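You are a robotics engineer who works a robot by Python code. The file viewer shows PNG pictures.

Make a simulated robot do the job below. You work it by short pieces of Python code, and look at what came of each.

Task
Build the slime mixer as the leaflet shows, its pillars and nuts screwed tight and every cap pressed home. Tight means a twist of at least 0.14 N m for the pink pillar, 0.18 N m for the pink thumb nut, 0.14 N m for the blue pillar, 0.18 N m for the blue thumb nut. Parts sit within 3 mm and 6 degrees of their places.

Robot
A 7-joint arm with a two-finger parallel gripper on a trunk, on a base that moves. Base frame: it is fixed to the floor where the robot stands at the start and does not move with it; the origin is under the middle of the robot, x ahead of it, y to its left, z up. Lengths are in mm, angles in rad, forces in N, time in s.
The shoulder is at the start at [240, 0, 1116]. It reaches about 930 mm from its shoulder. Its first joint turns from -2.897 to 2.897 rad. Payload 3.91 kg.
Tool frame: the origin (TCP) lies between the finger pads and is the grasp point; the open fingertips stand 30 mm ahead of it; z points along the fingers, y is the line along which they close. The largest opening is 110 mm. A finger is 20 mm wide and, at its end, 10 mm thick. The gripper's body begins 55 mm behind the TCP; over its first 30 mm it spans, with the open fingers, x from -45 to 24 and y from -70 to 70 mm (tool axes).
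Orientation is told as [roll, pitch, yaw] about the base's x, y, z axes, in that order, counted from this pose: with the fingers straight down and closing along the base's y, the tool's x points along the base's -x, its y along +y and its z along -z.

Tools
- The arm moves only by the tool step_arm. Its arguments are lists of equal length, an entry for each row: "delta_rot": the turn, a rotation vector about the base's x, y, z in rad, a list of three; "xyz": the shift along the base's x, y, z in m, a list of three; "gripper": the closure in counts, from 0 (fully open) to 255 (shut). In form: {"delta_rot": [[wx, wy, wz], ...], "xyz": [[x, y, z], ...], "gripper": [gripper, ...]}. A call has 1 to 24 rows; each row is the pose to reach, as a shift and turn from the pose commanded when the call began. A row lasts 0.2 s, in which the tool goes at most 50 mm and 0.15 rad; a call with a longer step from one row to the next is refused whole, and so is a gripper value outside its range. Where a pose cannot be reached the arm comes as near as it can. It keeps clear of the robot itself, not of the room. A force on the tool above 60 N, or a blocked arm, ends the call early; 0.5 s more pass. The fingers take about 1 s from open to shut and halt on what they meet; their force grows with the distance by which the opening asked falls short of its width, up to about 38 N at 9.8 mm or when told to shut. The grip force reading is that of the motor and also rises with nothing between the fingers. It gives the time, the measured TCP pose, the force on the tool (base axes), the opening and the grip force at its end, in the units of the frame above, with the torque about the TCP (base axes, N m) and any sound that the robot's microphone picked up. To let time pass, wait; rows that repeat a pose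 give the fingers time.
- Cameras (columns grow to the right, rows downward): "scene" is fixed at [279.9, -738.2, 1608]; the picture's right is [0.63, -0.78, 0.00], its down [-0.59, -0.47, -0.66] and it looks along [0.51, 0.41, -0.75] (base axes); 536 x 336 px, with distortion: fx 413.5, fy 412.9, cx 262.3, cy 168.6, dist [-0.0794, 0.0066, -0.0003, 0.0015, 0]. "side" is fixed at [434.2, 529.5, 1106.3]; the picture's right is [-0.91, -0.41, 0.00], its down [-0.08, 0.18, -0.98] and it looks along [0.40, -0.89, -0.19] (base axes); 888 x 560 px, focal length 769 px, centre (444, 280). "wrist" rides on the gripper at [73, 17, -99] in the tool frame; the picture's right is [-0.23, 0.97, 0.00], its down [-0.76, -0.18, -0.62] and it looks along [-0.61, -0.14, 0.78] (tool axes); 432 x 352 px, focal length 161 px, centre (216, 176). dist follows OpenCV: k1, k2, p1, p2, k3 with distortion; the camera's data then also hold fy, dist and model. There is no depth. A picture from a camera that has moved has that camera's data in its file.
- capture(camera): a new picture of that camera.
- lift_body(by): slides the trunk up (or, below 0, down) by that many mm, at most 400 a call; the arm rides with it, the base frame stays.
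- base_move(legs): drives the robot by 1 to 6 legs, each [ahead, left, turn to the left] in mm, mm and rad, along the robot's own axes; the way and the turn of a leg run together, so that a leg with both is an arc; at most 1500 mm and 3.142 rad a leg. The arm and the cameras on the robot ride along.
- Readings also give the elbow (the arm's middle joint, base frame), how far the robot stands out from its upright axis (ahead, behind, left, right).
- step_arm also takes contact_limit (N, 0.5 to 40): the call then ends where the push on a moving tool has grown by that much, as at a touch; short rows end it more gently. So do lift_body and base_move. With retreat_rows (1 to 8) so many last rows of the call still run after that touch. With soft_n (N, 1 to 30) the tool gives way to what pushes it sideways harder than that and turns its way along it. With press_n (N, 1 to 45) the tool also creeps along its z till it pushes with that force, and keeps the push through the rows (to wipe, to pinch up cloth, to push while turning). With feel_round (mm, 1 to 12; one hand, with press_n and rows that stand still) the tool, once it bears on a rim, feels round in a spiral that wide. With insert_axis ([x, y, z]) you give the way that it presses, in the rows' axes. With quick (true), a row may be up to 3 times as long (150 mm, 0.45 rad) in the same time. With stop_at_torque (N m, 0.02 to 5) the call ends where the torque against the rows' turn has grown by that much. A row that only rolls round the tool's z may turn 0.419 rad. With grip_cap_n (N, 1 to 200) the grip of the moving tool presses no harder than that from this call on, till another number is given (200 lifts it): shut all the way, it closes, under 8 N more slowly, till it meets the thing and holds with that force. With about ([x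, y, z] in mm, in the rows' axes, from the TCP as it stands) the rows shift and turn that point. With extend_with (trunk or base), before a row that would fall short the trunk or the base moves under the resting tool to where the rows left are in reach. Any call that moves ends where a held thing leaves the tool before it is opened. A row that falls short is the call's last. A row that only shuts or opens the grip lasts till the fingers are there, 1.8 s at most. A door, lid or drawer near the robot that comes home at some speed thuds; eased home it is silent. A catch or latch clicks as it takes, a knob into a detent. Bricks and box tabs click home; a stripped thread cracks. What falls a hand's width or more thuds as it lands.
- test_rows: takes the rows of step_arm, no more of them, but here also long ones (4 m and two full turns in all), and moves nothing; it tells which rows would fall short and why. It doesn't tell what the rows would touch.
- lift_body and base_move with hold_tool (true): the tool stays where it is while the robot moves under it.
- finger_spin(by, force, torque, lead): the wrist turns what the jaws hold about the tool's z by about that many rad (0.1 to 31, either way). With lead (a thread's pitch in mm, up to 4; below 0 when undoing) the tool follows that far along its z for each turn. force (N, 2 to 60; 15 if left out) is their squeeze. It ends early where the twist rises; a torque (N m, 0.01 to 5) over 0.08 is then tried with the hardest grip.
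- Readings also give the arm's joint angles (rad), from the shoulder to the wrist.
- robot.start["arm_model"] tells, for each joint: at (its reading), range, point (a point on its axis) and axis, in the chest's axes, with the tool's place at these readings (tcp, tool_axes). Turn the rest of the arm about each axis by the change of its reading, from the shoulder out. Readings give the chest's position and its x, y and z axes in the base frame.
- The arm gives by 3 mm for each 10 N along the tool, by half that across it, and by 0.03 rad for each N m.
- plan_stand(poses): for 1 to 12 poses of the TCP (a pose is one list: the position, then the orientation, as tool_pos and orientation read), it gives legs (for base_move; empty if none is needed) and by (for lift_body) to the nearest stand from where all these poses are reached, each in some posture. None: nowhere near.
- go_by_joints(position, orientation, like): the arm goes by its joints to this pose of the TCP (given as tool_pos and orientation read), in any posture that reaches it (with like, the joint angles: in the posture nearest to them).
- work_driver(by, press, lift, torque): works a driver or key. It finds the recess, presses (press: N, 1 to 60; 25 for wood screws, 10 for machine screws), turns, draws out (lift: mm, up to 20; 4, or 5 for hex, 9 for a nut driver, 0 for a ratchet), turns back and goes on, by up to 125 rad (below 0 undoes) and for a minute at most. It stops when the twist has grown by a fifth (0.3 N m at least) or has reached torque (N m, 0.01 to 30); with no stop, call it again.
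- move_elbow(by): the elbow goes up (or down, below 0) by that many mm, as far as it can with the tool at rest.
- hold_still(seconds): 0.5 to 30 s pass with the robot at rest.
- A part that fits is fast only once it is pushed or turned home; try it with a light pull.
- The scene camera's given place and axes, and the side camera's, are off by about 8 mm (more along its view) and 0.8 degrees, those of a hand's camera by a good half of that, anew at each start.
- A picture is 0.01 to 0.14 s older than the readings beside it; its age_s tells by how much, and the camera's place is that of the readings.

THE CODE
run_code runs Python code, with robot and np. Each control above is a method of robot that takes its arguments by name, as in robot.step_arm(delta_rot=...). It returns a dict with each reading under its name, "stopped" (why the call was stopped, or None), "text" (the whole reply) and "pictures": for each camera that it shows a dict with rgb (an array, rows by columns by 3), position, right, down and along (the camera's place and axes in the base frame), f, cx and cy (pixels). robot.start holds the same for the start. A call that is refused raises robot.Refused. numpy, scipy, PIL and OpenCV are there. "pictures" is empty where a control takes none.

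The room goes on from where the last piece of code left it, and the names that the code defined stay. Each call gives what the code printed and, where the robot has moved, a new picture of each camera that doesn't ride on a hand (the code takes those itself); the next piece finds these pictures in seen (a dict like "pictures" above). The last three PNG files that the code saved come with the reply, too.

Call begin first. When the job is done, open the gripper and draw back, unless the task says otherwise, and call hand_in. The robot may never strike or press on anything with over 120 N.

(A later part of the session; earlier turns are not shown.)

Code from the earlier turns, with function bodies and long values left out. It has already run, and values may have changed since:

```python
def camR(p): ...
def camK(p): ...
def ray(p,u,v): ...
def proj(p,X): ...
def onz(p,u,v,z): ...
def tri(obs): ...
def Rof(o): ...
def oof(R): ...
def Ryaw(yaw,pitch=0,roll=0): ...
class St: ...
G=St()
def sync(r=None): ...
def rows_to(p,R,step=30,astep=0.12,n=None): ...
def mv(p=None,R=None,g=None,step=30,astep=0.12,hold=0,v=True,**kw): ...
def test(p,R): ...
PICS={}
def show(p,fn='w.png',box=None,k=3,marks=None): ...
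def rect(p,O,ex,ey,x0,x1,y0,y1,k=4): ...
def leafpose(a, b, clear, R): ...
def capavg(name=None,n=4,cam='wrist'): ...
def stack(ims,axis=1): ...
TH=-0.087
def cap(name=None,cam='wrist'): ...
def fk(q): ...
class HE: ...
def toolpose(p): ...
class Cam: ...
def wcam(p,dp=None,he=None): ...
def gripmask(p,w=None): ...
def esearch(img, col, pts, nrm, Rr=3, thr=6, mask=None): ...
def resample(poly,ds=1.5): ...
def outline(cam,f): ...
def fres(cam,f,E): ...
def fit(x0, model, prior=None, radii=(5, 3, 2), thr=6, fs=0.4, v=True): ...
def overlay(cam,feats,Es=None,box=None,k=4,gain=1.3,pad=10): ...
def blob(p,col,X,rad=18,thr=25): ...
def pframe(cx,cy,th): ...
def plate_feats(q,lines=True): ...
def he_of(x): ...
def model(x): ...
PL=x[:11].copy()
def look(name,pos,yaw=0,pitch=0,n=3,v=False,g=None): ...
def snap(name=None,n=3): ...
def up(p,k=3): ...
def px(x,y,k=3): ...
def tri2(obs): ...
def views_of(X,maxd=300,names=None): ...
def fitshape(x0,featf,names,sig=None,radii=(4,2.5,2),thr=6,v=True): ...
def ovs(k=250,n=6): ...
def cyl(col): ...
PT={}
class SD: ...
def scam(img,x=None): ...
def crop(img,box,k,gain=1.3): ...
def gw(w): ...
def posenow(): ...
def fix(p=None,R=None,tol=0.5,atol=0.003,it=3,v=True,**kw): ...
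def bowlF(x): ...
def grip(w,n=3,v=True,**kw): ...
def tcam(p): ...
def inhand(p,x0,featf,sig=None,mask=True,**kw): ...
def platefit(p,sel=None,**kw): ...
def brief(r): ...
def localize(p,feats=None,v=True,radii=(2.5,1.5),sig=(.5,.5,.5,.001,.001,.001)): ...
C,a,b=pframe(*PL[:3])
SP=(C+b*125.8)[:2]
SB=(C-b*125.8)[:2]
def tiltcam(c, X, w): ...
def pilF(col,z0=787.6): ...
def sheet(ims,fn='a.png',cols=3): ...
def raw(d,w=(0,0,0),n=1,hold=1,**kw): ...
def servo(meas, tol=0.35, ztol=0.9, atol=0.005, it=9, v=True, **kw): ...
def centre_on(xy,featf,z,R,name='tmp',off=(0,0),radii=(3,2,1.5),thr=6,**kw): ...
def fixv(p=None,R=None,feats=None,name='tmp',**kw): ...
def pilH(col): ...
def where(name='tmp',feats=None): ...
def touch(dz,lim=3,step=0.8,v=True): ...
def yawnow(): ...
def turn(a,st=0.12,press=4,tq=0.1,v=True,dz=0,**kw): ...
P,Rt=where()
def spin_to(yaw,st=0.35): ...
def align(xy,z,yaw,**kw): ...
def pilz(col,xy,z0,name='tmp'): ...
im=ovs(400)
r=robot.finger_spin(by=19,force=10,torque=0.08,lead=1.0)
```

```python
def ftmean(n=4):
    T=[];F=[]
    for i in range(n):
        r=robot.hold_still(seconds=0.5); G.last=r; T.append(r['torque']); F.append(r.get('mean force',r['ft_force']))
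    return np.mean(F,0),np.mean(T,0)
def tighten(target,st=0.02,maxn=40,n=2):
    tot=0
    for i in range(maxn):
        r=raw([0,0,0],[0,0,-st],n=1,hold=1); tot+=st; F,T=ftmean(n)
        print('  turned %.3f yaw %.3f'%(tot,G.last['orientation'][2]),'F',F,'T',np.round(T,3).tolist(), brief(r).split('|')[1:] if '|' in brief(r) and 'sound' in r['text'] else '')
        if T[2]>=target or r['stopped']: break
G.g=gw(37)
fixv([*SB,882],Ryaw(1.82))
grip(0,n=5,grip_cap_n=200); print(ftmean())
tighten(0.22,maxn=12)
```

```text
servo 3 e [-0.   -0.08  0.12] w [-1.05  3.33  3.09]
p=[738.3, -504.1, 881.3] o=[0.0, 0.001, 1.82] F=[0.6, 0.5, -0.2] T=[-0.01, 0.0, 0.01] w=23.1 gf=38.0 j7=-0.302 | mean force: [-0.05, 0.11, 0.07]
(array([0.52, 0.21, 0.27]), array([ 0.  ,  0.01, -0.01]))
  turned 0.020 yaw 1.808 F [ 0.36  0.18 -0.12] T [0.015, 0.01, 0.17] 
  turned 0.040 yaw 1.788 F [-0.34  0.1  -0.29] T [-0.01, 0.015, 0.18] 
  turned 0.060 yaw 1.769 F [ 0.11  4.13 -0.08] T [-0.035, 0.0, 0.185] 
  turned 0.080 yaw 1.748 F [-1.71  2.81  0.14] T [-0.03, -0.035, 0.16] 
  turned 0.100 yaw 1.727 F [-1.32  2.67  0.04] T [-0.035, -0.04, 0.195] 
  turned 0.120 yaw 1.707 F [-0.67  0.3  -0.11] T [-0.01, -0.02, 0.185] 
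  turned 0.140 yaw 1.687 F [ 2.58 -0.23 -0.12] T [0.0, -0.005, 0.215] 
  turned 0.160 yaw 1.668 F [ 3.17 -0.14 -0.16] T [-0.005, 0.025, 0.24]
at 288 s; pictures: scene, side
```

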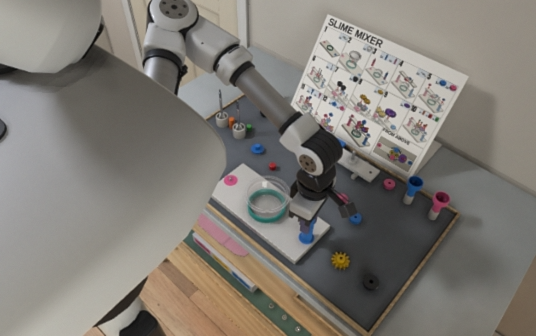

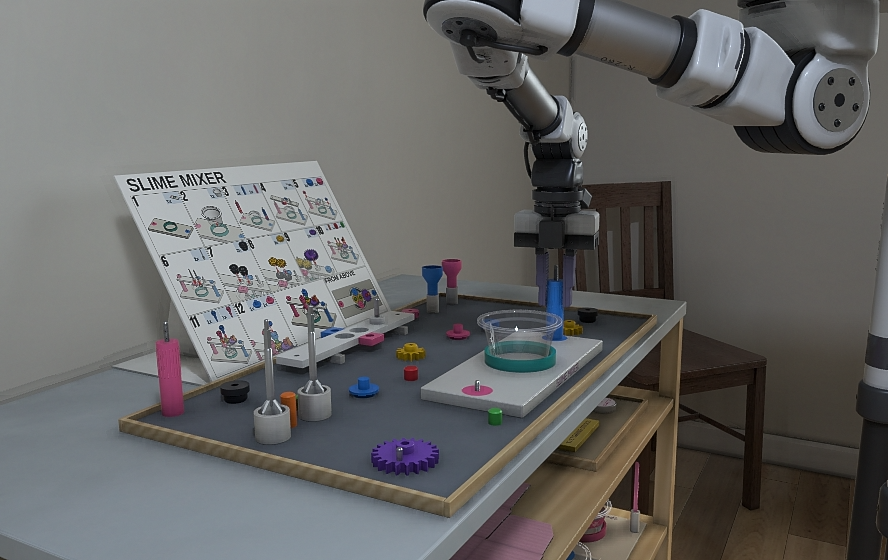

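```python
print(ftmean(8))
grip(45,v=False); print(ftmean(6))
mv(G.p+[0,0,75],step=15,v=False)
look('P5',[PL[0]+20,PL[1]-20,990],0.0,g=gw(50))
q=platefit(PICS['P5'],[0,4,5,6,7],radii=(3,2)); print(q[2],q-PL[:4])
up(PICS['P5']).save('a.png')
```

```text
(array([ 2.89, -0.16, -0.34]), array([0.01, 0.03, 0.21]))
(array([-0.  , -0.06,  0.04]), array([ 0.01, -0.  , -0.01]))
n 205 med|e| 0.09 inl 0.98
-0.07497603105984085 [-0.51 -0.43 -0.   -0.41]
at 302 s; pictures: scene, side, a.png
```

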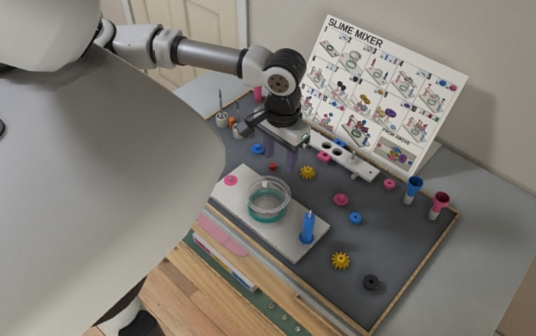

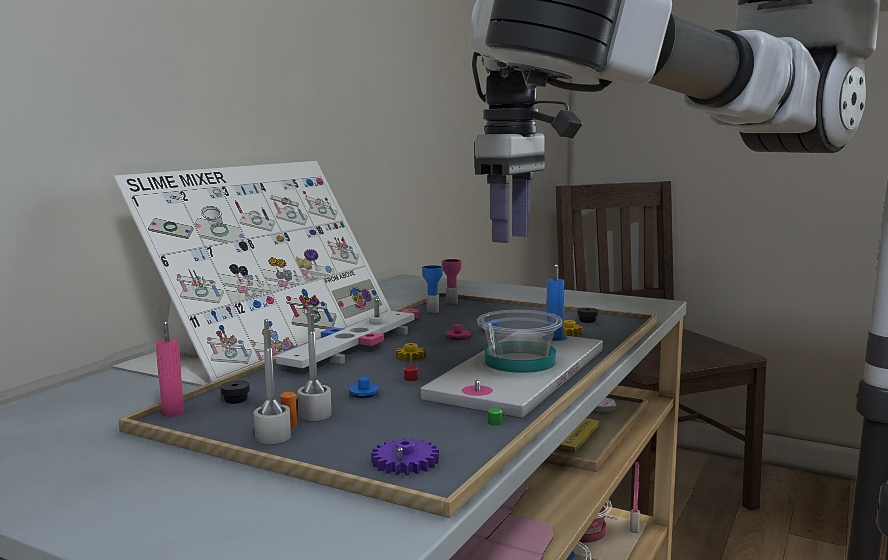

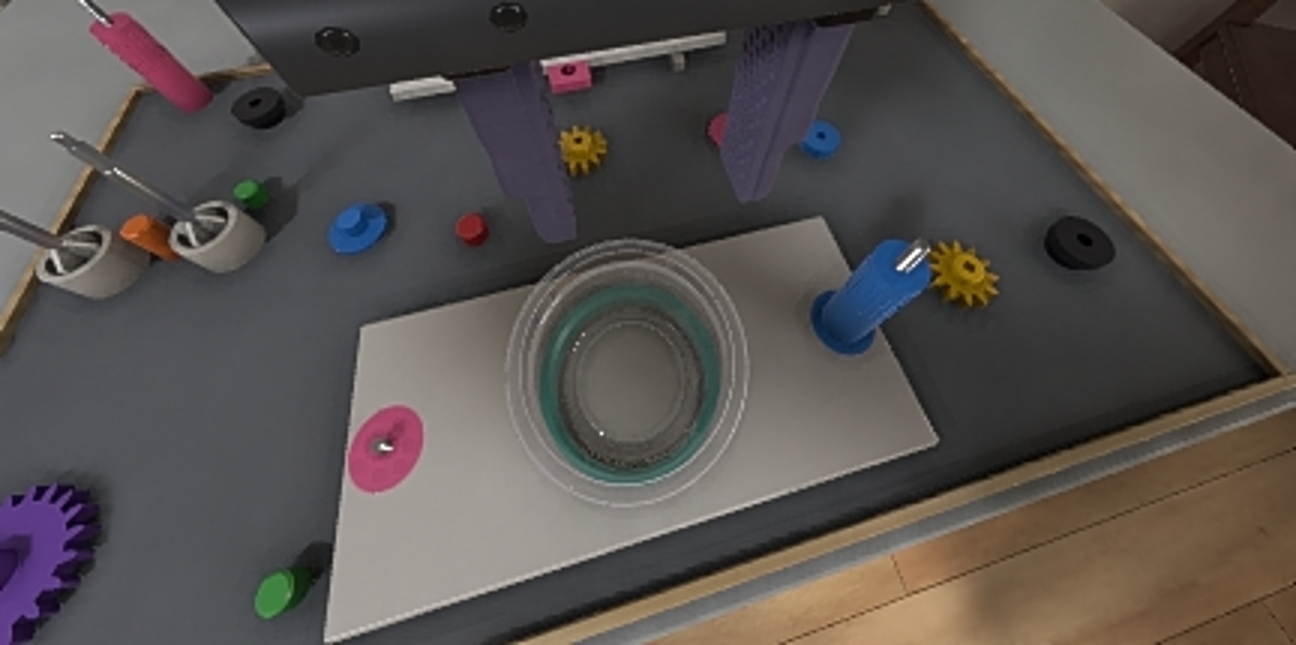

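```python
R=Ryaw(1.2)
print(test([*PT['ppil'][:2],866],R))
mv([950,-250,990],R,v=False)
look('P6',[*PT['ppil'][:2],945],1.2-TH)
x=fitshape(PT['ppil'][:2],pilF('pink'),['P6']); print(x)
sheet([up(PICS['P6'],2.5)]+ovs(500),'a.png')
```

```text
every row is in reach
n 63 med|e| 0.12 inl 1.00
[1062.25  -94.37]
at 306 s; pictures: scene, side, a.png
```

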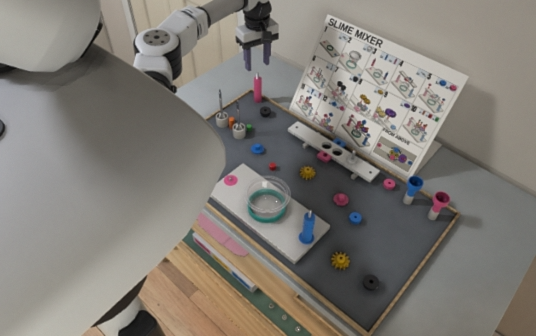

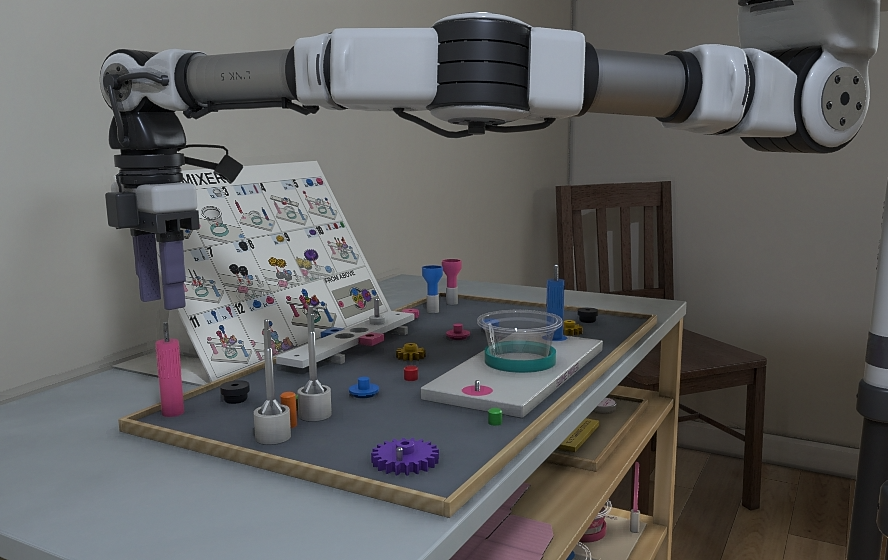

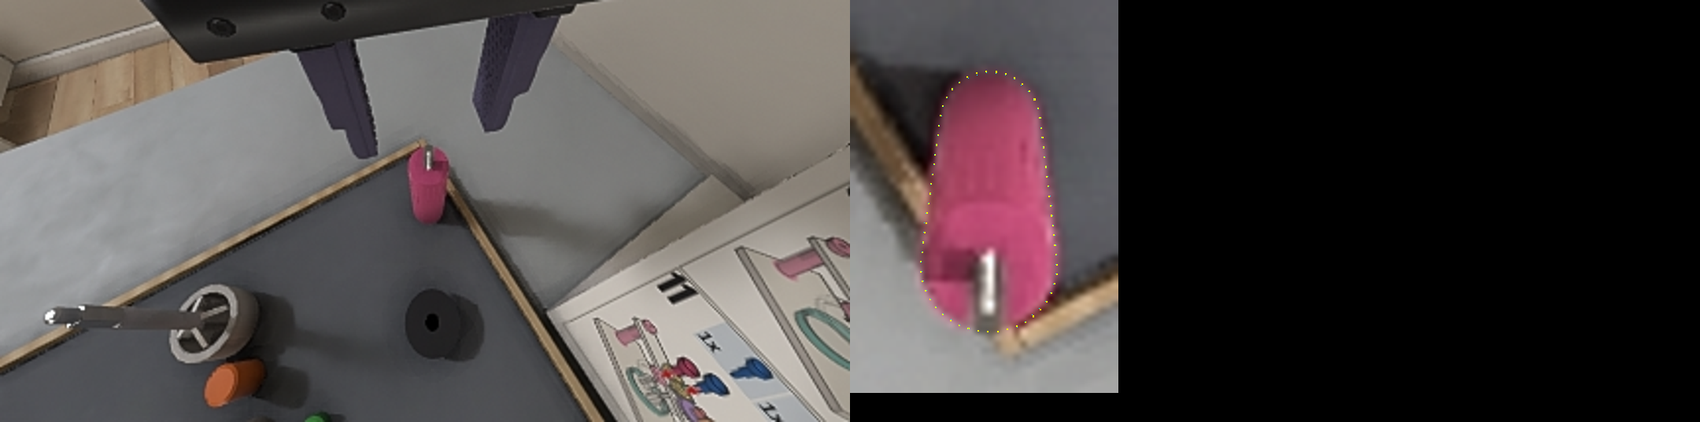

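```python
mv([*x,866],R,step=15,hold=1,contact_limit=4)
xy=centre_on(x,pilF('pink'),866,R,'P7')
grip(30,v=False); r=grip(0,n=5,grip_cap_n=200)
assert 21<r['grip_width']<25
mv(G.p+[0,0,25],step=8,hold=1)
p=snap('P8'); h=inhand(p,[0,0,-6.6,0,0],pilH('pink'),sig=[2,2,.7,.02,.02]); print(h,h[3:]*1000,fit.sd); im=ovs(500)
mv([G.p[0],G.p[1],1015],step=20,v=False)
mv([950,-260,1015],Ryaw(2.2),step=25,v=False)
R=Ryaw(4.3)
mv([*SP,990],R,step=25,v=False)
mv([*SP,898],R,step=15,hold=1)
fixv(name='P9',tol=0.3)
p=PICS['P9']; F=[plate_feats(PL)[i] for i in (0,1,4,5,6,7)]
sd=capavg(None,3,'side')
sheet(im+[overlay(wcam(p),F,box=(60,0,400,215),k=2.3),overlay(scam(sd['rgb']),pilF('pink',898-78.4)(SP),box=(440,280,520,410),k=4)],'a.png')
```

```text
p=[1062.3, -94.8, 865.9] o=[0.006, 0.0, 1.203] F=[-0.1, -0.4, 0.2] T=[0.04, 0.02, -0.03] w=49.6 gf=0.1 j7=1.941  err [ 0.05 -0.43 -0.1 ]
   servo 0 e [-0.2   0.23 -0.4 ] w [-1.42 -4.47 -2.87]
   part at [1062.43  -95.25] edges 103
p=[1062.2, -94.7, 865.9] o=[0.006, 0.0, 1.203] F=[0.1, -0.5, 0.3] T=[-0.01, -0.04, 0.03] w=22.5 gf=38.4 j7=1.941 | mean force: [-0.16, 0.13, -0.13]
p=[1062.5, -93.9, 891.3] o=[0.006, 0.0, 1.203] F=[-0.1, 0.6, -1.3] T=[-0.04, 0.01, 0.03] w=22.5 gf=38.2 j7=1.941  err [0.07 1.35 0.3 ]
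n 42 med|e| 0.08 inl 1.00
[ 0.27  0.48 -6.27 -0.01 -0.01] [-13.62  -6.18] [0.59 0.38 0.63 0.01 0.01]
p=[756.2, -253.2, 897.1] o=[0.003, 0.002, -1.982] F=[0.1, 0.5, -0.1] T=[0.0, 0.02, 0.03] w=22.5 gf=37.3 j7=-1.953  err [-0.19  0.58 -0.9 ]
   servo 9 e [ 0.45 -0.66 -0.02] w [-0.9   2.6   0.43]
at 329 s; pictures: scene, side, a.png
```

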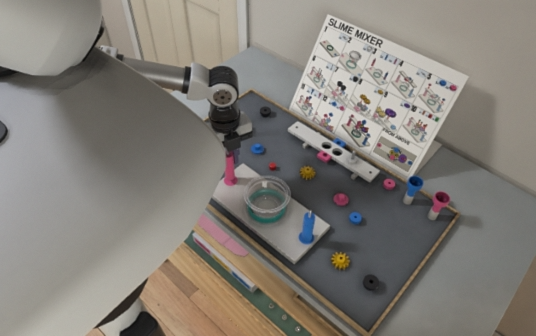

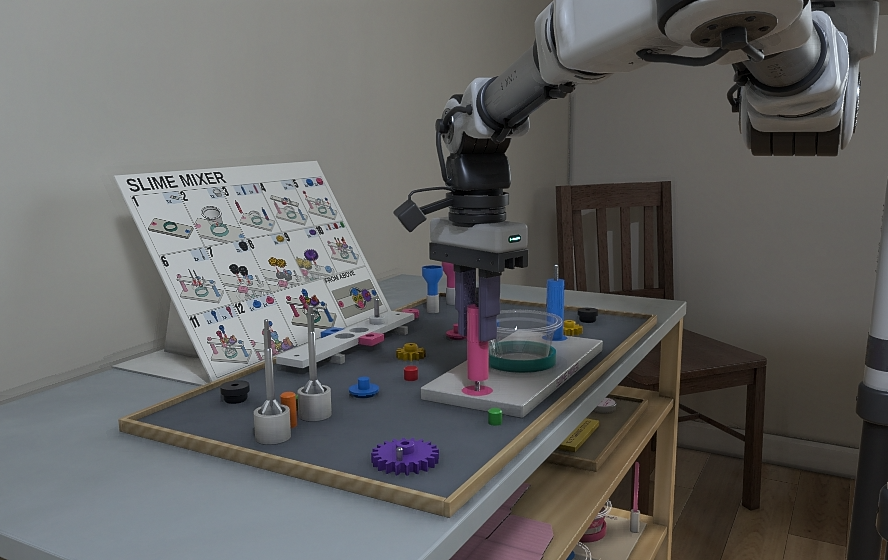

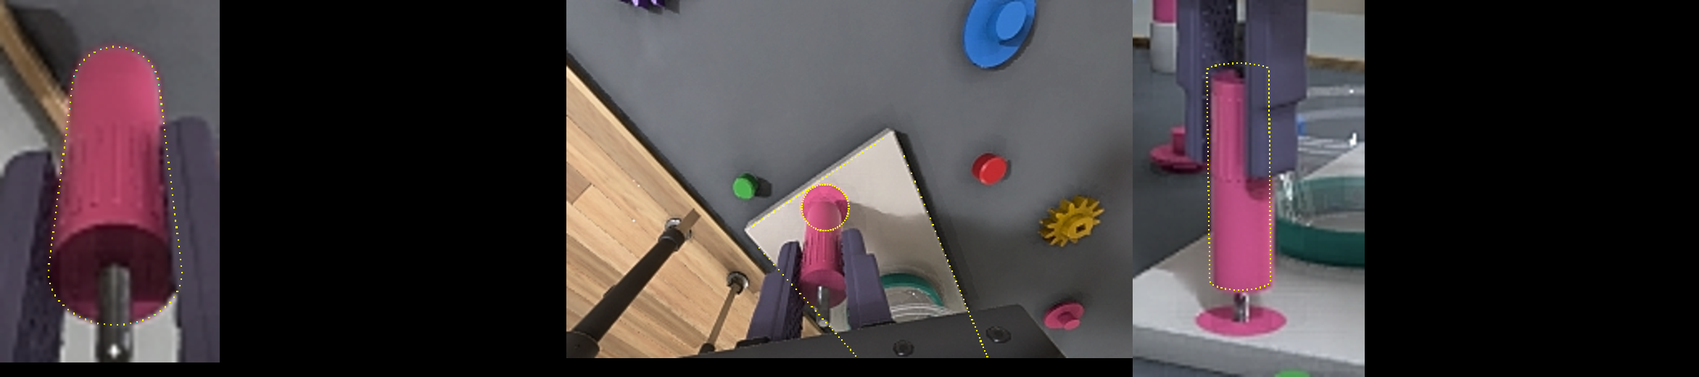

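```python
R=Ryaw(3.3)
mv([*SP,898],R,hold=1,v=False)
off=-(R@np.array([-0.5,0,0]))[:2]
fixv([*(SP+off),898],R,name='P9',tol=0.3)
sd=capavg(None,3,'side'); c=scam(sd['rgb'])
keep=lambda cam,Q,N: Q[:,1]>345
u=fit([0,0],lambda x:[(c,None,[('out','pink',[(SP[0]+x[0],SP[1],819.6+x[1],12),(SP[0]+x[0],SP[1],900,12)],keep)])],radii=(2,1.5)); print('side: pillar',u)
u=fit([0,0],lambda x:[(c,None,[('out','pink',[(SP[0]+x[0],SP[1],802.8+x[1],18)])])],radii=(2,1.5)); print('side: disc',u)
r=touch(16); P,Rt=where(); print(P,P[:2]-SP,'bottom',P[2]-78.4)
```

```text
servo 3 e [0.32 0.14 0.36] w [-0.44  1.33  2.08]
n 59 med|e| 0.12 inl 0.97
side: pillar [-1.37 -1.9 ]
n 43 med|e| 0.19 inl 1.00
side: disc [-0.13  0.15]
p=[756.2, -255.4, 887.0] o=[0.001, 0.0, -2.986] F=[-1.4, 1.9, -0.6] T=[0.05, 0.1, -0.02] w=22.5 gf=38.3 j7=-0.969 | stopped in row 15: the force on the tool changed by as much as was asked
[ 757.35 -254.1   886.56] [ 0.97 -0.32] bottom 808.1610359402673
at 336 s; pictures: scene, side
```

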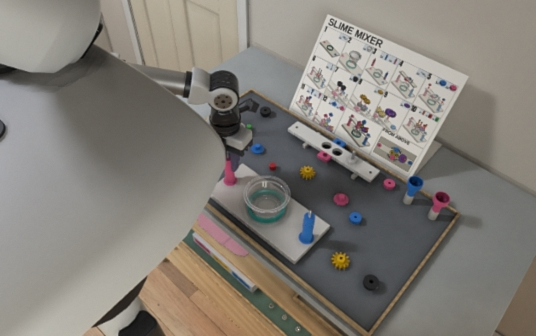

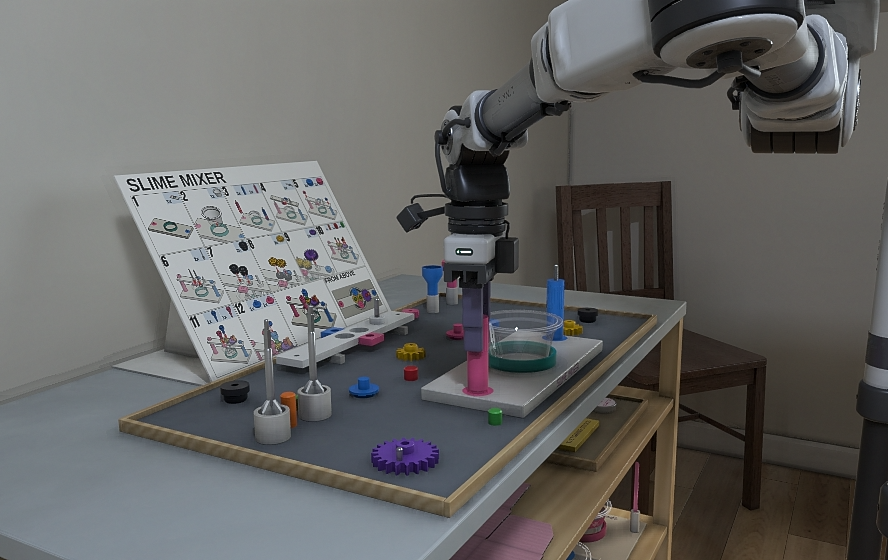

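```python
for i in range(2):
    r=turn(1.7); P,Rt=where(); print('   ',P[:2]-SP,'bottom',P[2]-78.4,'yaw',yawnow())
    if r['stopped']: break
r=raw([0,0,1.5],n=3,hold=3); print(brief(r))
r=raw([0,0,1.2],n=3,hold=3); print(brief(r)); P,Rt=where(); print('   ',P[:2]-SP,'bottom',P[2]-78.4)
```

```text
p=[756.5, -255.3, 886.3] o=[0.003, -0.001, 1.601] F=[-2.6, -0.3, 3.3] T=[0.02, 0.0, 0.04] w=22.5 gf=38.5 j7=0.726
    [ 0.15 -1.28] bottom 808.1940875957577 yaw 1.601
p=[756.0, -254.3, 886.2] o=[0.002, 0.003, -0.099] F=[-5.5, 3.5, 1.6] T=[0.04, 0.14, 0.01] w=22.5 gf=37.7 j7=2.426
    [-0.85  0.19] bottom 807.7140348332216 yaw -0.099
p=[756.4, -255.8, 887.1] o=[0.002, 0.005, -0.103] F=[-5.0, 0.6, -3.8] T=[-0.02, 0.11, 0.06] w=22.5 gf=38.3 j7=2.431 | mean force: [-4.85, -0.07, -3.06]
p=[756.4, -255.8, 887.1] o=[0.002, 0.005, -0.103] F=[-4.1, 0.2, -3.0] T=[-0.02, -0.01, 0.0] w=22.5 gf=38.4 j7=2.431 | mean force: [-4.14, 0.42, -2.68]
    [-0.63 -0.01] bottom 808.0710624284
at 346 s; pictures: scene, side
```

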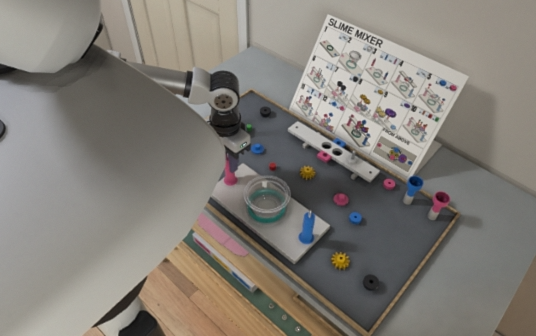

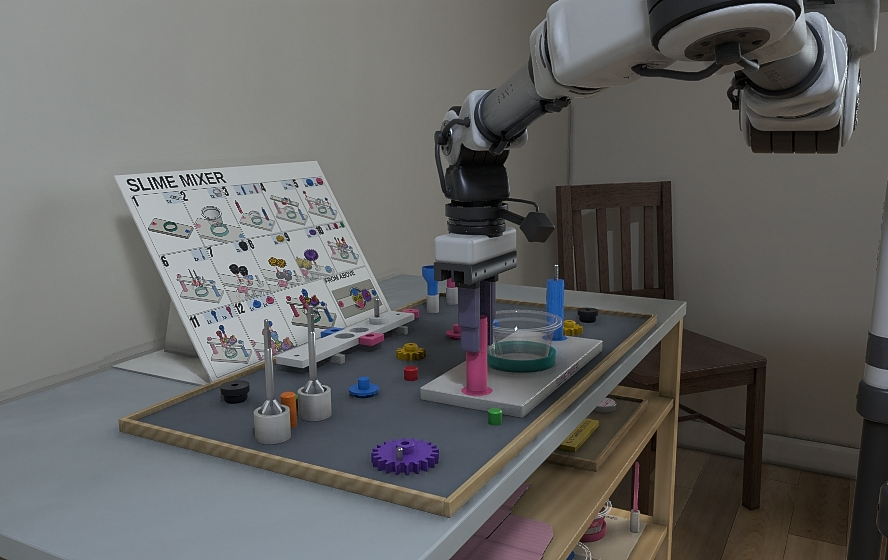

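```python
raw([0,0,-1.5],n=2)
grip(37,v=False)
align(SP,885,3.3)
p=PICS['tmp']; print('read-vis',toolpose(p)[0]-p['pose'][0])
r=robot.finger_spin(by=31,force=10,torque=0.08,lead=1.0); G.last=r; sync(r); print(brief(r))
print(pilz('pink',SP,803)); sheet(ovs(400))
```

```text
servo 4 e [ 0.32  0.22 -0.32] w [-1.21 -0.13  0.38]
read-vis [-0.15 -0.53  0.37]
p=[756.1, -253.6, 883.0] o=[-0.01, 0.006, -0.2] F=[0.0, 0.4, -0.8] T=[0.01, 0.02, -0.01] w=36.7 gf=0.0 j7=2.538 | mean force: [-0.2, -0.19, 0.03] | fingers rolled: 19.199 | strokes: 7
(np.float64(802.8410553115541), 20)
at 417 s; pictures: scene, side, a.png
```

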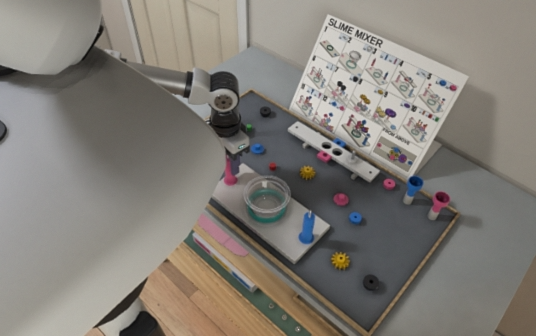

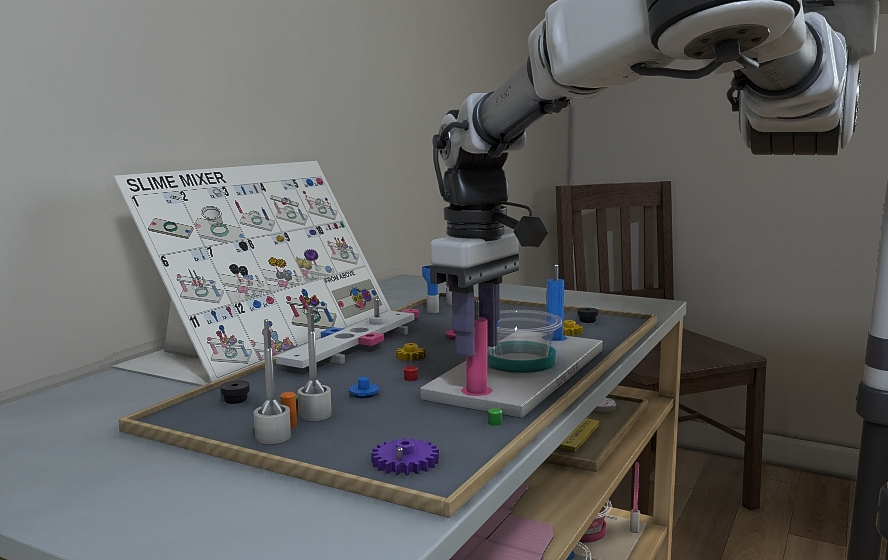

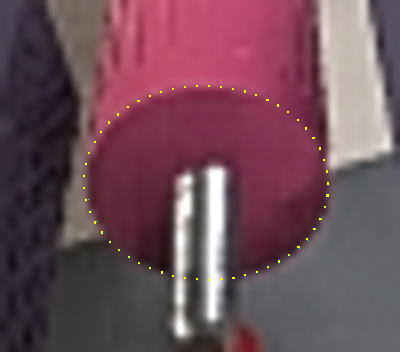

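```python
G.g=gw(37)
align(SP,883,3.0)
r=robot.finger_spin(by=9,force=10,torque=0.08,lead=1.0); G.last=r; sync(r); print(brief(r))
print(pilz('pink',SP,802))
if 'twist' in r['text']:
    align(SP,882,2.0)
    grip(0,n=5,grip_cap_n=200); print(ftmean())
    tighten(0.22,maxn=16,n=3); print(ftmean(8))
```

```text
servo 0 e [-0.31  0.01  0.62] w [-4.84  1.55 -0.85]
p=[756.7, -254.9, 881.5] o=[-0.004, -0.004, 1.725] F=[-0.5, -1.4, 0.2] T=[0.0, 0.01, 0.01] w=37.3 gf=0.1 j7=0.597 | mean force: [-0.14, 0.19, 0.02] | fingers rolled: 1.972 | strokes: 3 | stopped: the twist at the wrist rose to the torque asked for
(np.float64(802.4753303776006), 23)
   servo 2 e [-0.08  0.38 -0.19] w [-4.74  1.95  0.48]
p=[756.7, -254.9, 881.5] o=[-0.004, -0.003, 2.0] F=[0.0, 0.9, -0.1] T=[0.01, 0.05, 0.0] w=22.7 gf=38.0 j7=0.323 | mean force: [-0.04, -0.3, 0.14]
(array([-0.15,  0.09,  0.01]), array([-0.01,  0.01,  0.  ]))
  turned 0.020 yaw 1.983 F [-0.01 -0.19 -0.09] T [-0.02, 0.003, 0.09] 
  turned 0.040 yaw 1.966 F [-0.11 -0.11  0.03] T [0.02, 0.023, 0.07] 
  turned 0.060 yaw 1.947 F [ 1.9  -2.66 -0.01] T [0.02, 0.01, 0.123] 
  turned 0.080 yaw 1.924 F [ 2.23 -2.64 -0.24] T [0.027, 0.027, 0.137] 
  turned 0.100 yaw 1.904 F [ 0.53 -0.3   0.08] T [-0.007, -0.0, 0.107] 
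  turned 0.120 yaw 1.887 F [ 0.04 -0.05  0.08] T [-0.003, 0.0, 0.14] 
  turned 0.140 yaw 1.866 F [-0.05 -0.15 -0.01] T [-0.01, 0.0, 0.16] 
  turned 0.160 yaw 1.846 F [-0.07 -0.06 -0.08] T [0.027, 0.013, 0.163] 
  turned 0.180 yaw 1.826 F [-0.18 -0.13  0.21] T [0.007, 0.003, 0.19] 
  turned 0.200 yaw 1.804 F [ 0.14 -0.48  0.04] T [0.02, 0.003, 0.2] 
  turned 0.220 yaw 1.786 F [-0.04 -0.32  0.05] T [-0.003, 0.007, 0.177] 
  turned 0.240 yaw 1.771 F [ 4.27 -1.05 -0.38] T [-0.01, 0.073, 0.223] 
(array([ 3.91, -1.04,  0.05]), array([-0.01,  0.04,  0.21]))
at 468 s; pictures: scene, side
```

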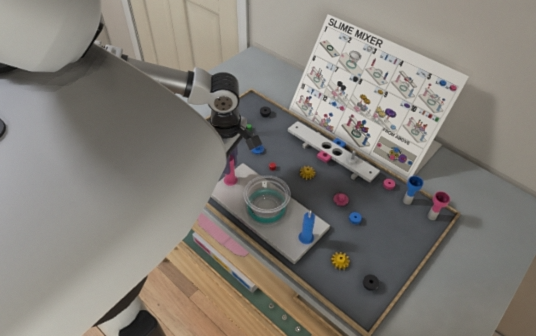

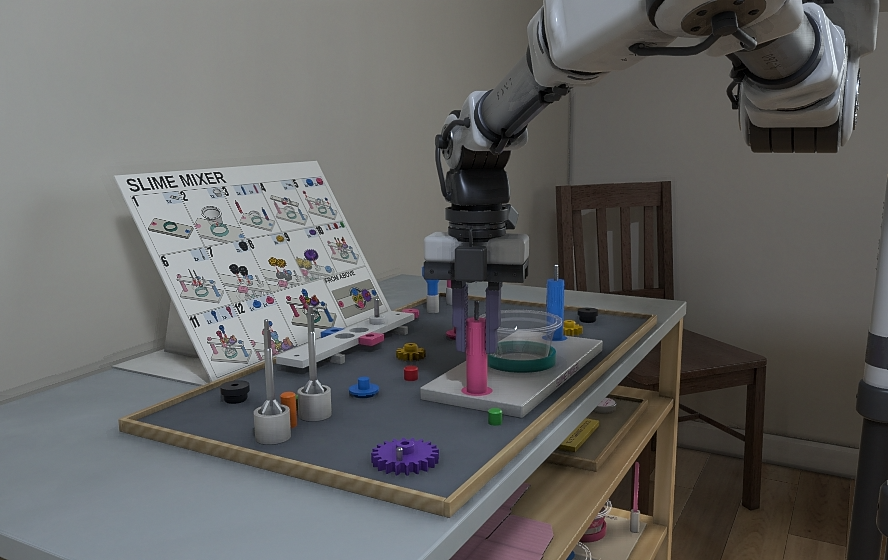

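```python
grip(45,v=False)
mv(G.p+[0,0,85],step=15,v=False)
def plate_all(q,pil=True):
    f=plate_feats(np.r_[q[:4],PL[4:]]); C,a,b=pframe(*q[:3]); F=[f[i] for i in (4,5,6,7)]
    for col,sg in (('pink',1),('blue',-1)):
        c=C+b*125.8*sg; F.append(('out',col,[(c[0],c[1],q[3],18)])); F.append(('out',col,[(c[0],c[1],q[3],12),(c[0],c[1],q[3]+PH,12)]))
    return F
PH=85
ks=[]
for i,(dx,dy,yaw) in enumerate([(20,0,0),(0,20,0.5),(0,0,3.14),(-10,-20,2.6)]):
    look('Q%d'%i,[PL[0]+dx,PL[1]+dy,975],yaw,g=0); ks.append('Q%d'%i)
def mdl(x):
    global PH; PH=x[4]
    F=plate_all(x[:4]); return [(wcam(PICS[k],x[5+6*i:11+6*i]),PICS[k]['mask'],F) for i,k in enumerate(ks)]
x=fit(np.r_[PL[:4],85,np.zeros(24)],mdl,lambda x:(x[5:].reshape(-1,6)/[.5,.5,.5,.001,.001,.001]).ravel(),radii=(3,1.5)); print(x[:5],x[2],x[:4]-PL[:4]); print(x[5:].reshape(-1,6)*[1,1,1,1e3,1e3,1e3])
sheet([overlay(c,F,E,box=(0,0,432,215),k=2) for (c,m,F),E in zip(fit.m,fit.Es)],cols=2)
```

```text
n 1033 med|e| 0.11 inl 0.99
[ 747.47 -378.45   -0.07  802.7    84.39] -0.07479533827854036 [ 0.14  0.81 -0.   -0.1 ]
[[ 0.21  0.31 -0.36  0.22 -1.23 -1.16]
 [ 0.38  0.14 -0.09  0.29 -0.72 -0.27]
 [ 0.09 -0.57  0.42 -0.08  0.63  0.34]
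 [-0.67  0.12  0.02  1.33  0.92  1.16]]
at 483 s; pictures: scene, side, a.png
```

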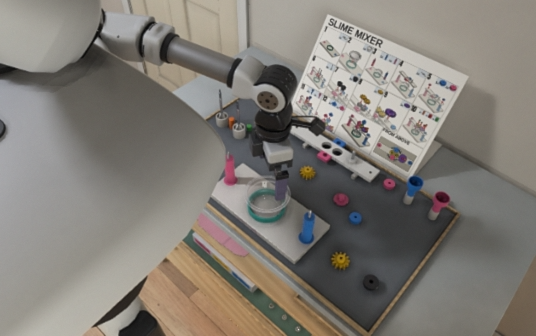

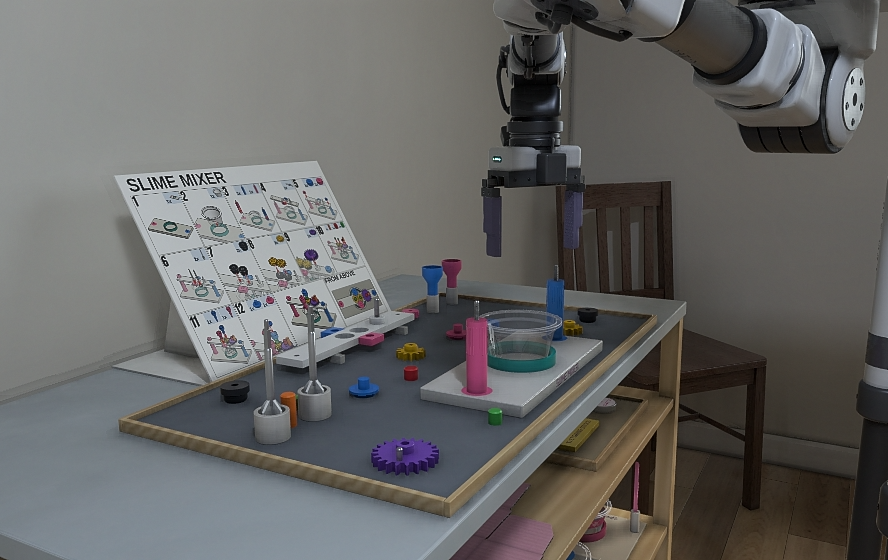

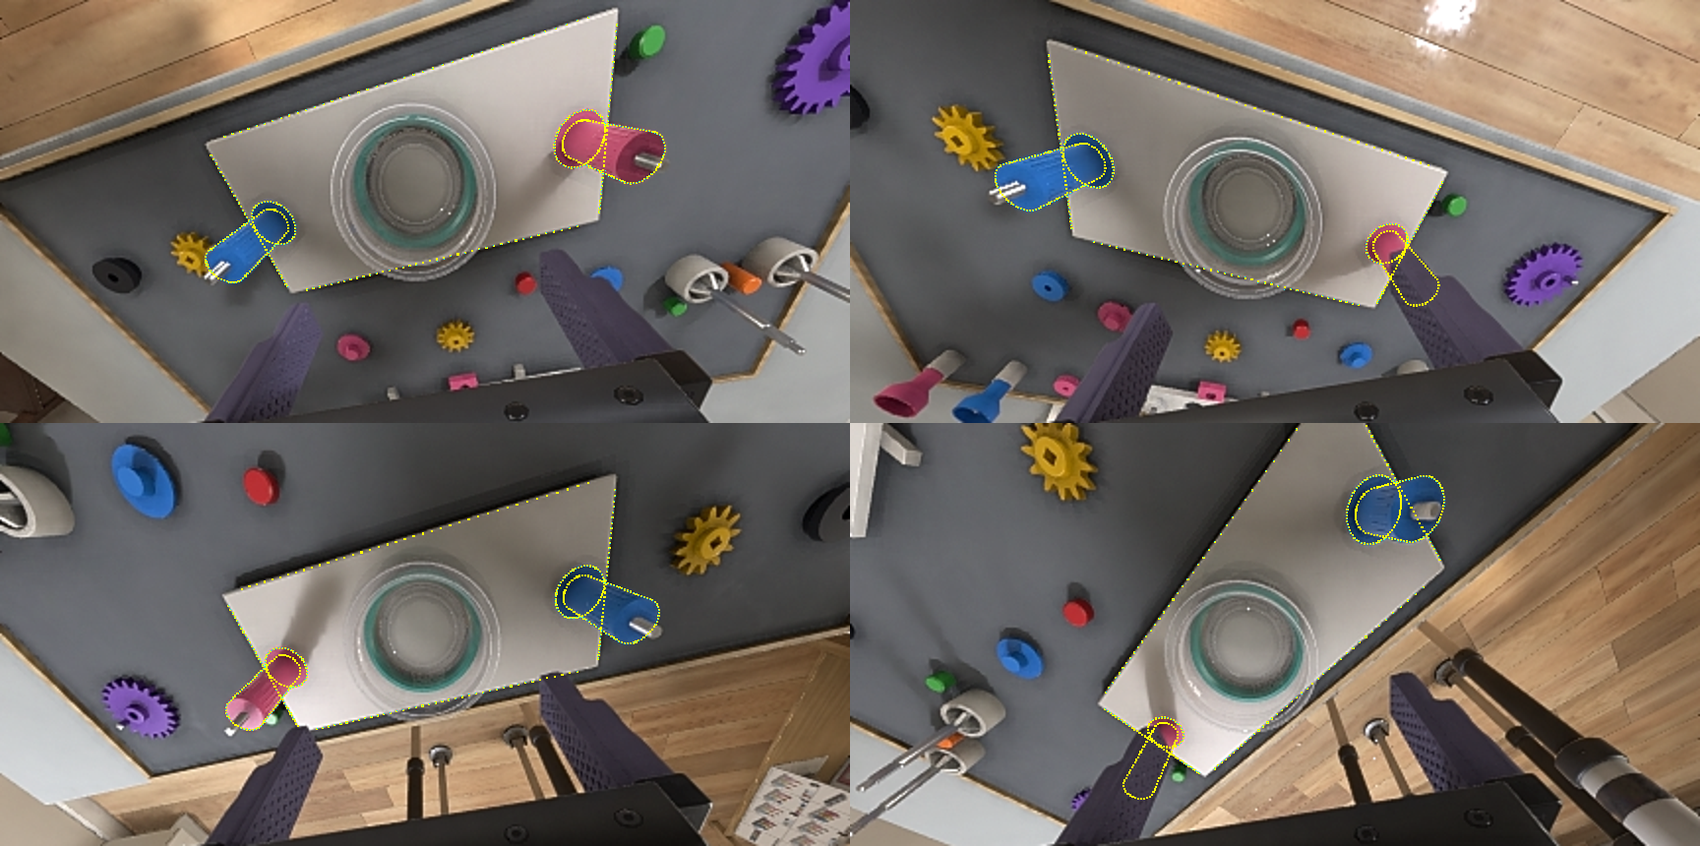

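```python
PL[:4]=x[:4]; PH=84.5
def setplate():
    global C,a_,b_,SP,SB
    C,a_,b_=pframe(*PL[:3]); SP=(C+b_*125.8)[:2]; SB=(C-b_*125.8)[:2]
setplate()
_loc=localize
def localize(p,feats=None,**kw): return _loc(p,feats or plate_all(PL),**kw)
mv([900,-400,975],Ryaw(1.57+TH),v=False)
look('R0',[1000,-420,900],1.57)
look('R1',[1000,-330,890],1.57)
look('R2',[1010,-250,900],1.57)
def bridgeF(x,d,top=1):
    # x: centre x,y, angle, top z ; d: sizes. top=+1 in the room, -1 in the tool's frame
    C,a,b=pframe(*x[:3]); C=C+[0,0,x[3]]; hp,rh,hb,rb,W,L,tt,ta,rt=d[:9]; dz=np.array([0,0,-tt*top]); a=a*top
    F=[]
    for s_,r_ in ((hp,rh),(-hp,rh),(hb,rb),(-hb,rb)):
        c=C+b*s_; F.append(('in','white',[(*c,r_),(*(c+dz),r_)]))
    cs=[C+a*W+b*L,C+a*W-b*L,C-a*W-b*L,C-a*W+b*L]
    for i,n in enumerate((a,-b,-a,b)):
        F.append(('line','white',(cs[i],cs[(i+1)%4],C),(lambda cam,Q,N,n=n,A=cs[i]: np.full(len(Q),(cam.o-A)@n<-1))))
        F.append(('line','white',(cs[i]+dz,cs[(i+1)%4]+dz,C+dz),(lambda cam,Q,N,n=n,A=cs[i]: np.full(len(Q),(cam.o-A)@n>1))))
    return F
ks=['R0','R1','R2','S4','S5']
d0=[125.8,3.6,18,14,22,142,10,31,6]
def mdl(x):
    F=bridgeF(x[:4],np.r_[x[4:11],31,6]); return [(wcam(PICS[k],x[11+6*i:17+6*i]),PICS[k]['mask'],F) for i,k in enumerate(ks)]
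x0=np.r_[1010.8,-398.4,-0.075,808.5,d0[:7],np.zeros(30)]
x=fit(x0,mdl,lambda x:np.r_[(x[11:].reshape(-1,6)/[.5,.5,.5,.001,.001,.001]).ravel(),(x[4:11]-d0[:7])/3],radii=(4,2.5,1.5)); print(x[:11],x[2],fit.sd[:11]); print(x[11:].reshape(-1,6)*[1,1,1,1e3,1e3,1e3])
sheet([overlay(c,F,E,box=(0,0,432,215),k=2,gain=1) for (c,m,F),E in zip(fit.m,fit.Es)],cols=2)
```

```text
n 975 med|e| 0.10 inl 0.97
[1011.06 -398.62   -0.07  807.93  127.65    5.27   18.13   14.34   22.23  141.03   10.07] -0.07284763768488299 [0.27 0.24 0.   0.69 0.4  0.15 0.08 0.07 0.09 0.42 0.33]
[[ 0.54  0.31 -0.05  0.21 -0.26 -0.05]
 [ 0.05 -0.21 -0.47 -0.    0.06 -0.15]
 [-0.44  0.15  0.02  0.05  0.18 -0.07]
 [-0.28 -0.14  0.73  0.6   0.07  0.17]
 [ 0.14 -0.12 -0.23 -0.09 -0.08 -0.03]]
at 489 s; pictures: scene, side, a.png
```

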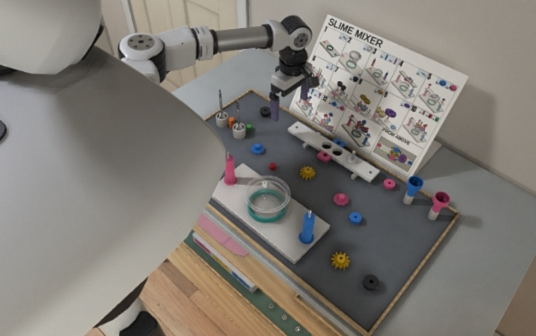

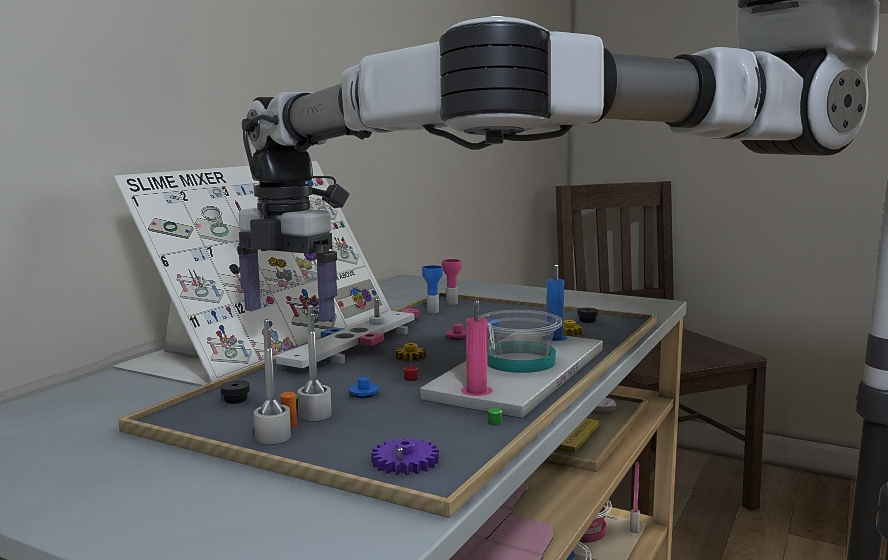

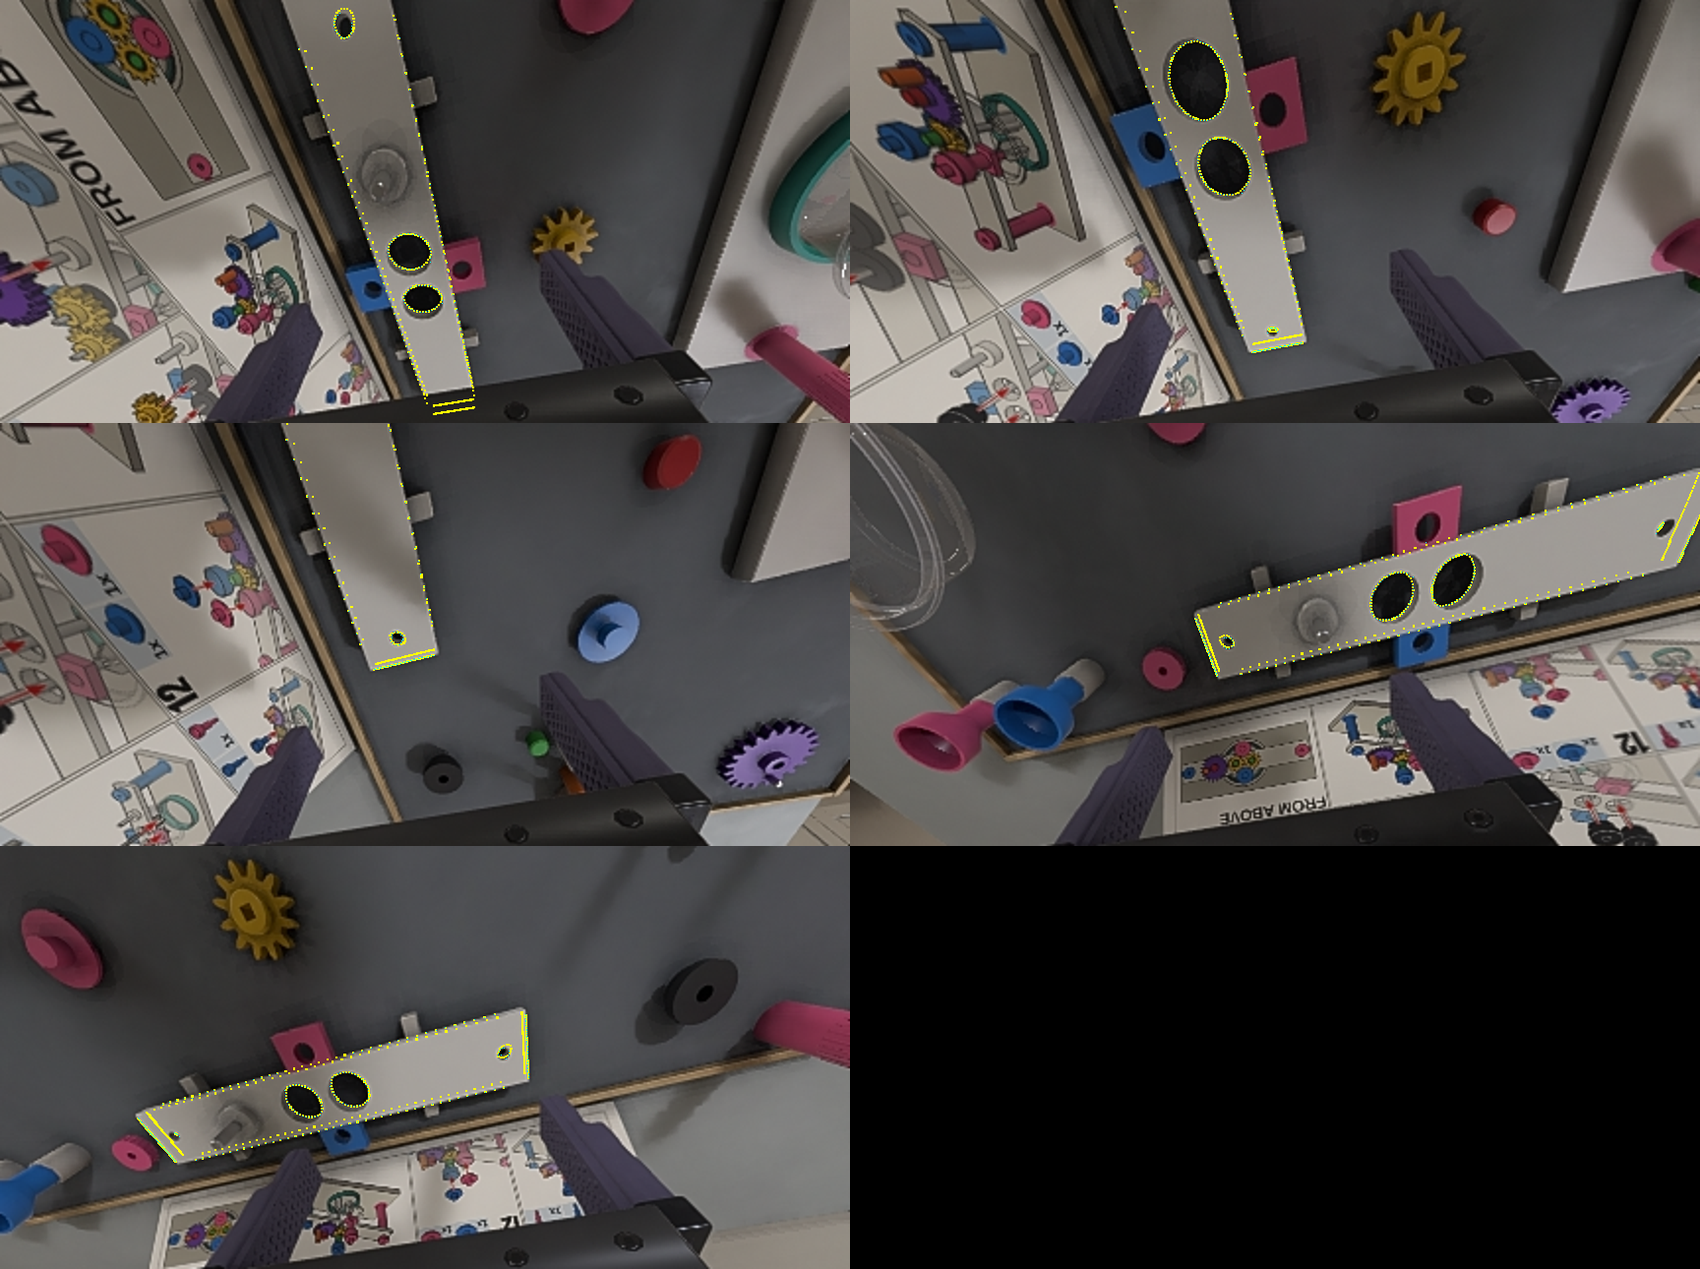

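```python
def bridgeF(x,d,top=1,sel=None):
    C,a,b=pframe(*x[:3]); C=C+[0,0,x[3]]; hp,rh,hb,rb,W,L,tt,ta,rt,tl,tw=d[:11]; dz=np.array([0,0,-tt*top]); a=a*top
    F=[]
    for s_ in (hp,-hp): F.append(('in','white',[(*(C+b*s_),rh)]))
    for s_ in (hb,-hb): c=C+b*s_; F.append(('in','white',[(*c,rb),(*(c+dz),rb)]))
    def box(cs,col,ns,I):
        for i,n in enumerate(ns):
            if n is None: continue
            F.append(('line',col,(cs[i],cs[(i+1)%4],I),(lambda cam,Q,N,n=n,A=cs[i]: np.full(len(Q),(cam.o-A)@n<-1))))
            F.append(('line',col,(cs[i]+dz,cs[(i+1)%4]+dz,I+dz),(lambda cam,Q,N,n=n,A=cs[i]: np.full(len(Q),(cam.o-A)@n>1))))
    box([C+a*W+b*L,C+a*W-b*L,C-a*W-b*L,C-a*W+b*L],'white',(a,-b,-a,b),C)   # 4..11
    for col,sg in (('pink',-1),('blue',1)):
        aa=a*sg; F.append(('in',col,[(*(C+aa*ta),rt)]))
        box([C+aa*tl+b*tw,C+aa*tl-b*tw,C+aa*W-b*tw,C+aa*W+b*tw],col,(aa,-b,None,b),C+aa*ta)
    return [F[i] for i in sel] if sel else F
d0=np.array([125.8,3.5,18.1,14.3,22.2,141,10,31,6,45,15])
def mdl(x):
    F=bridgeF(x[:4],x[4:15]); return [(wcam(PICS[k],x[15+6*i:21+6*i]),PICS[k]['mask'],F) for i,k in enumerate(ks)]
x0=np.r_[x[:4],d0,x[11:]]
x=fit(x0,mdl,lambda x:np.r_[(x[15:].reshape(-1,6)/[.5,.5,.5,.001,.001,.001]).ravel(),(x[4:15]-d0)/3],radii=(2.5,1.5)); print(x[:15],x[2],fit.sd[:15])
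BR=x[:4].copy(); BD=x[4:15].copy()
sheet([overlay(c,F,E,box=b,k=4,gain=1) for (c,m,F),E,b in zip(fit.m,fit.Es,[(130,0,300,200),(110,0,280,200)])],cols=2)
```

```text
n 2095 med|e| 0.10 inl 0.97
[1010.95 -398.67   -0.07  807.88  125.95    3.72   18.07   14.19   22.29  141.11    9.02   31.32    6.23   45.28   16.13] -0.07248059780279828 [0.27 0.23 0.   0.67 0.38 0.07 0.08 0.06 0.08 0.41 0.23 0.13 0.06 0.14 0.06]
at 489 s; pictures: a.png
```

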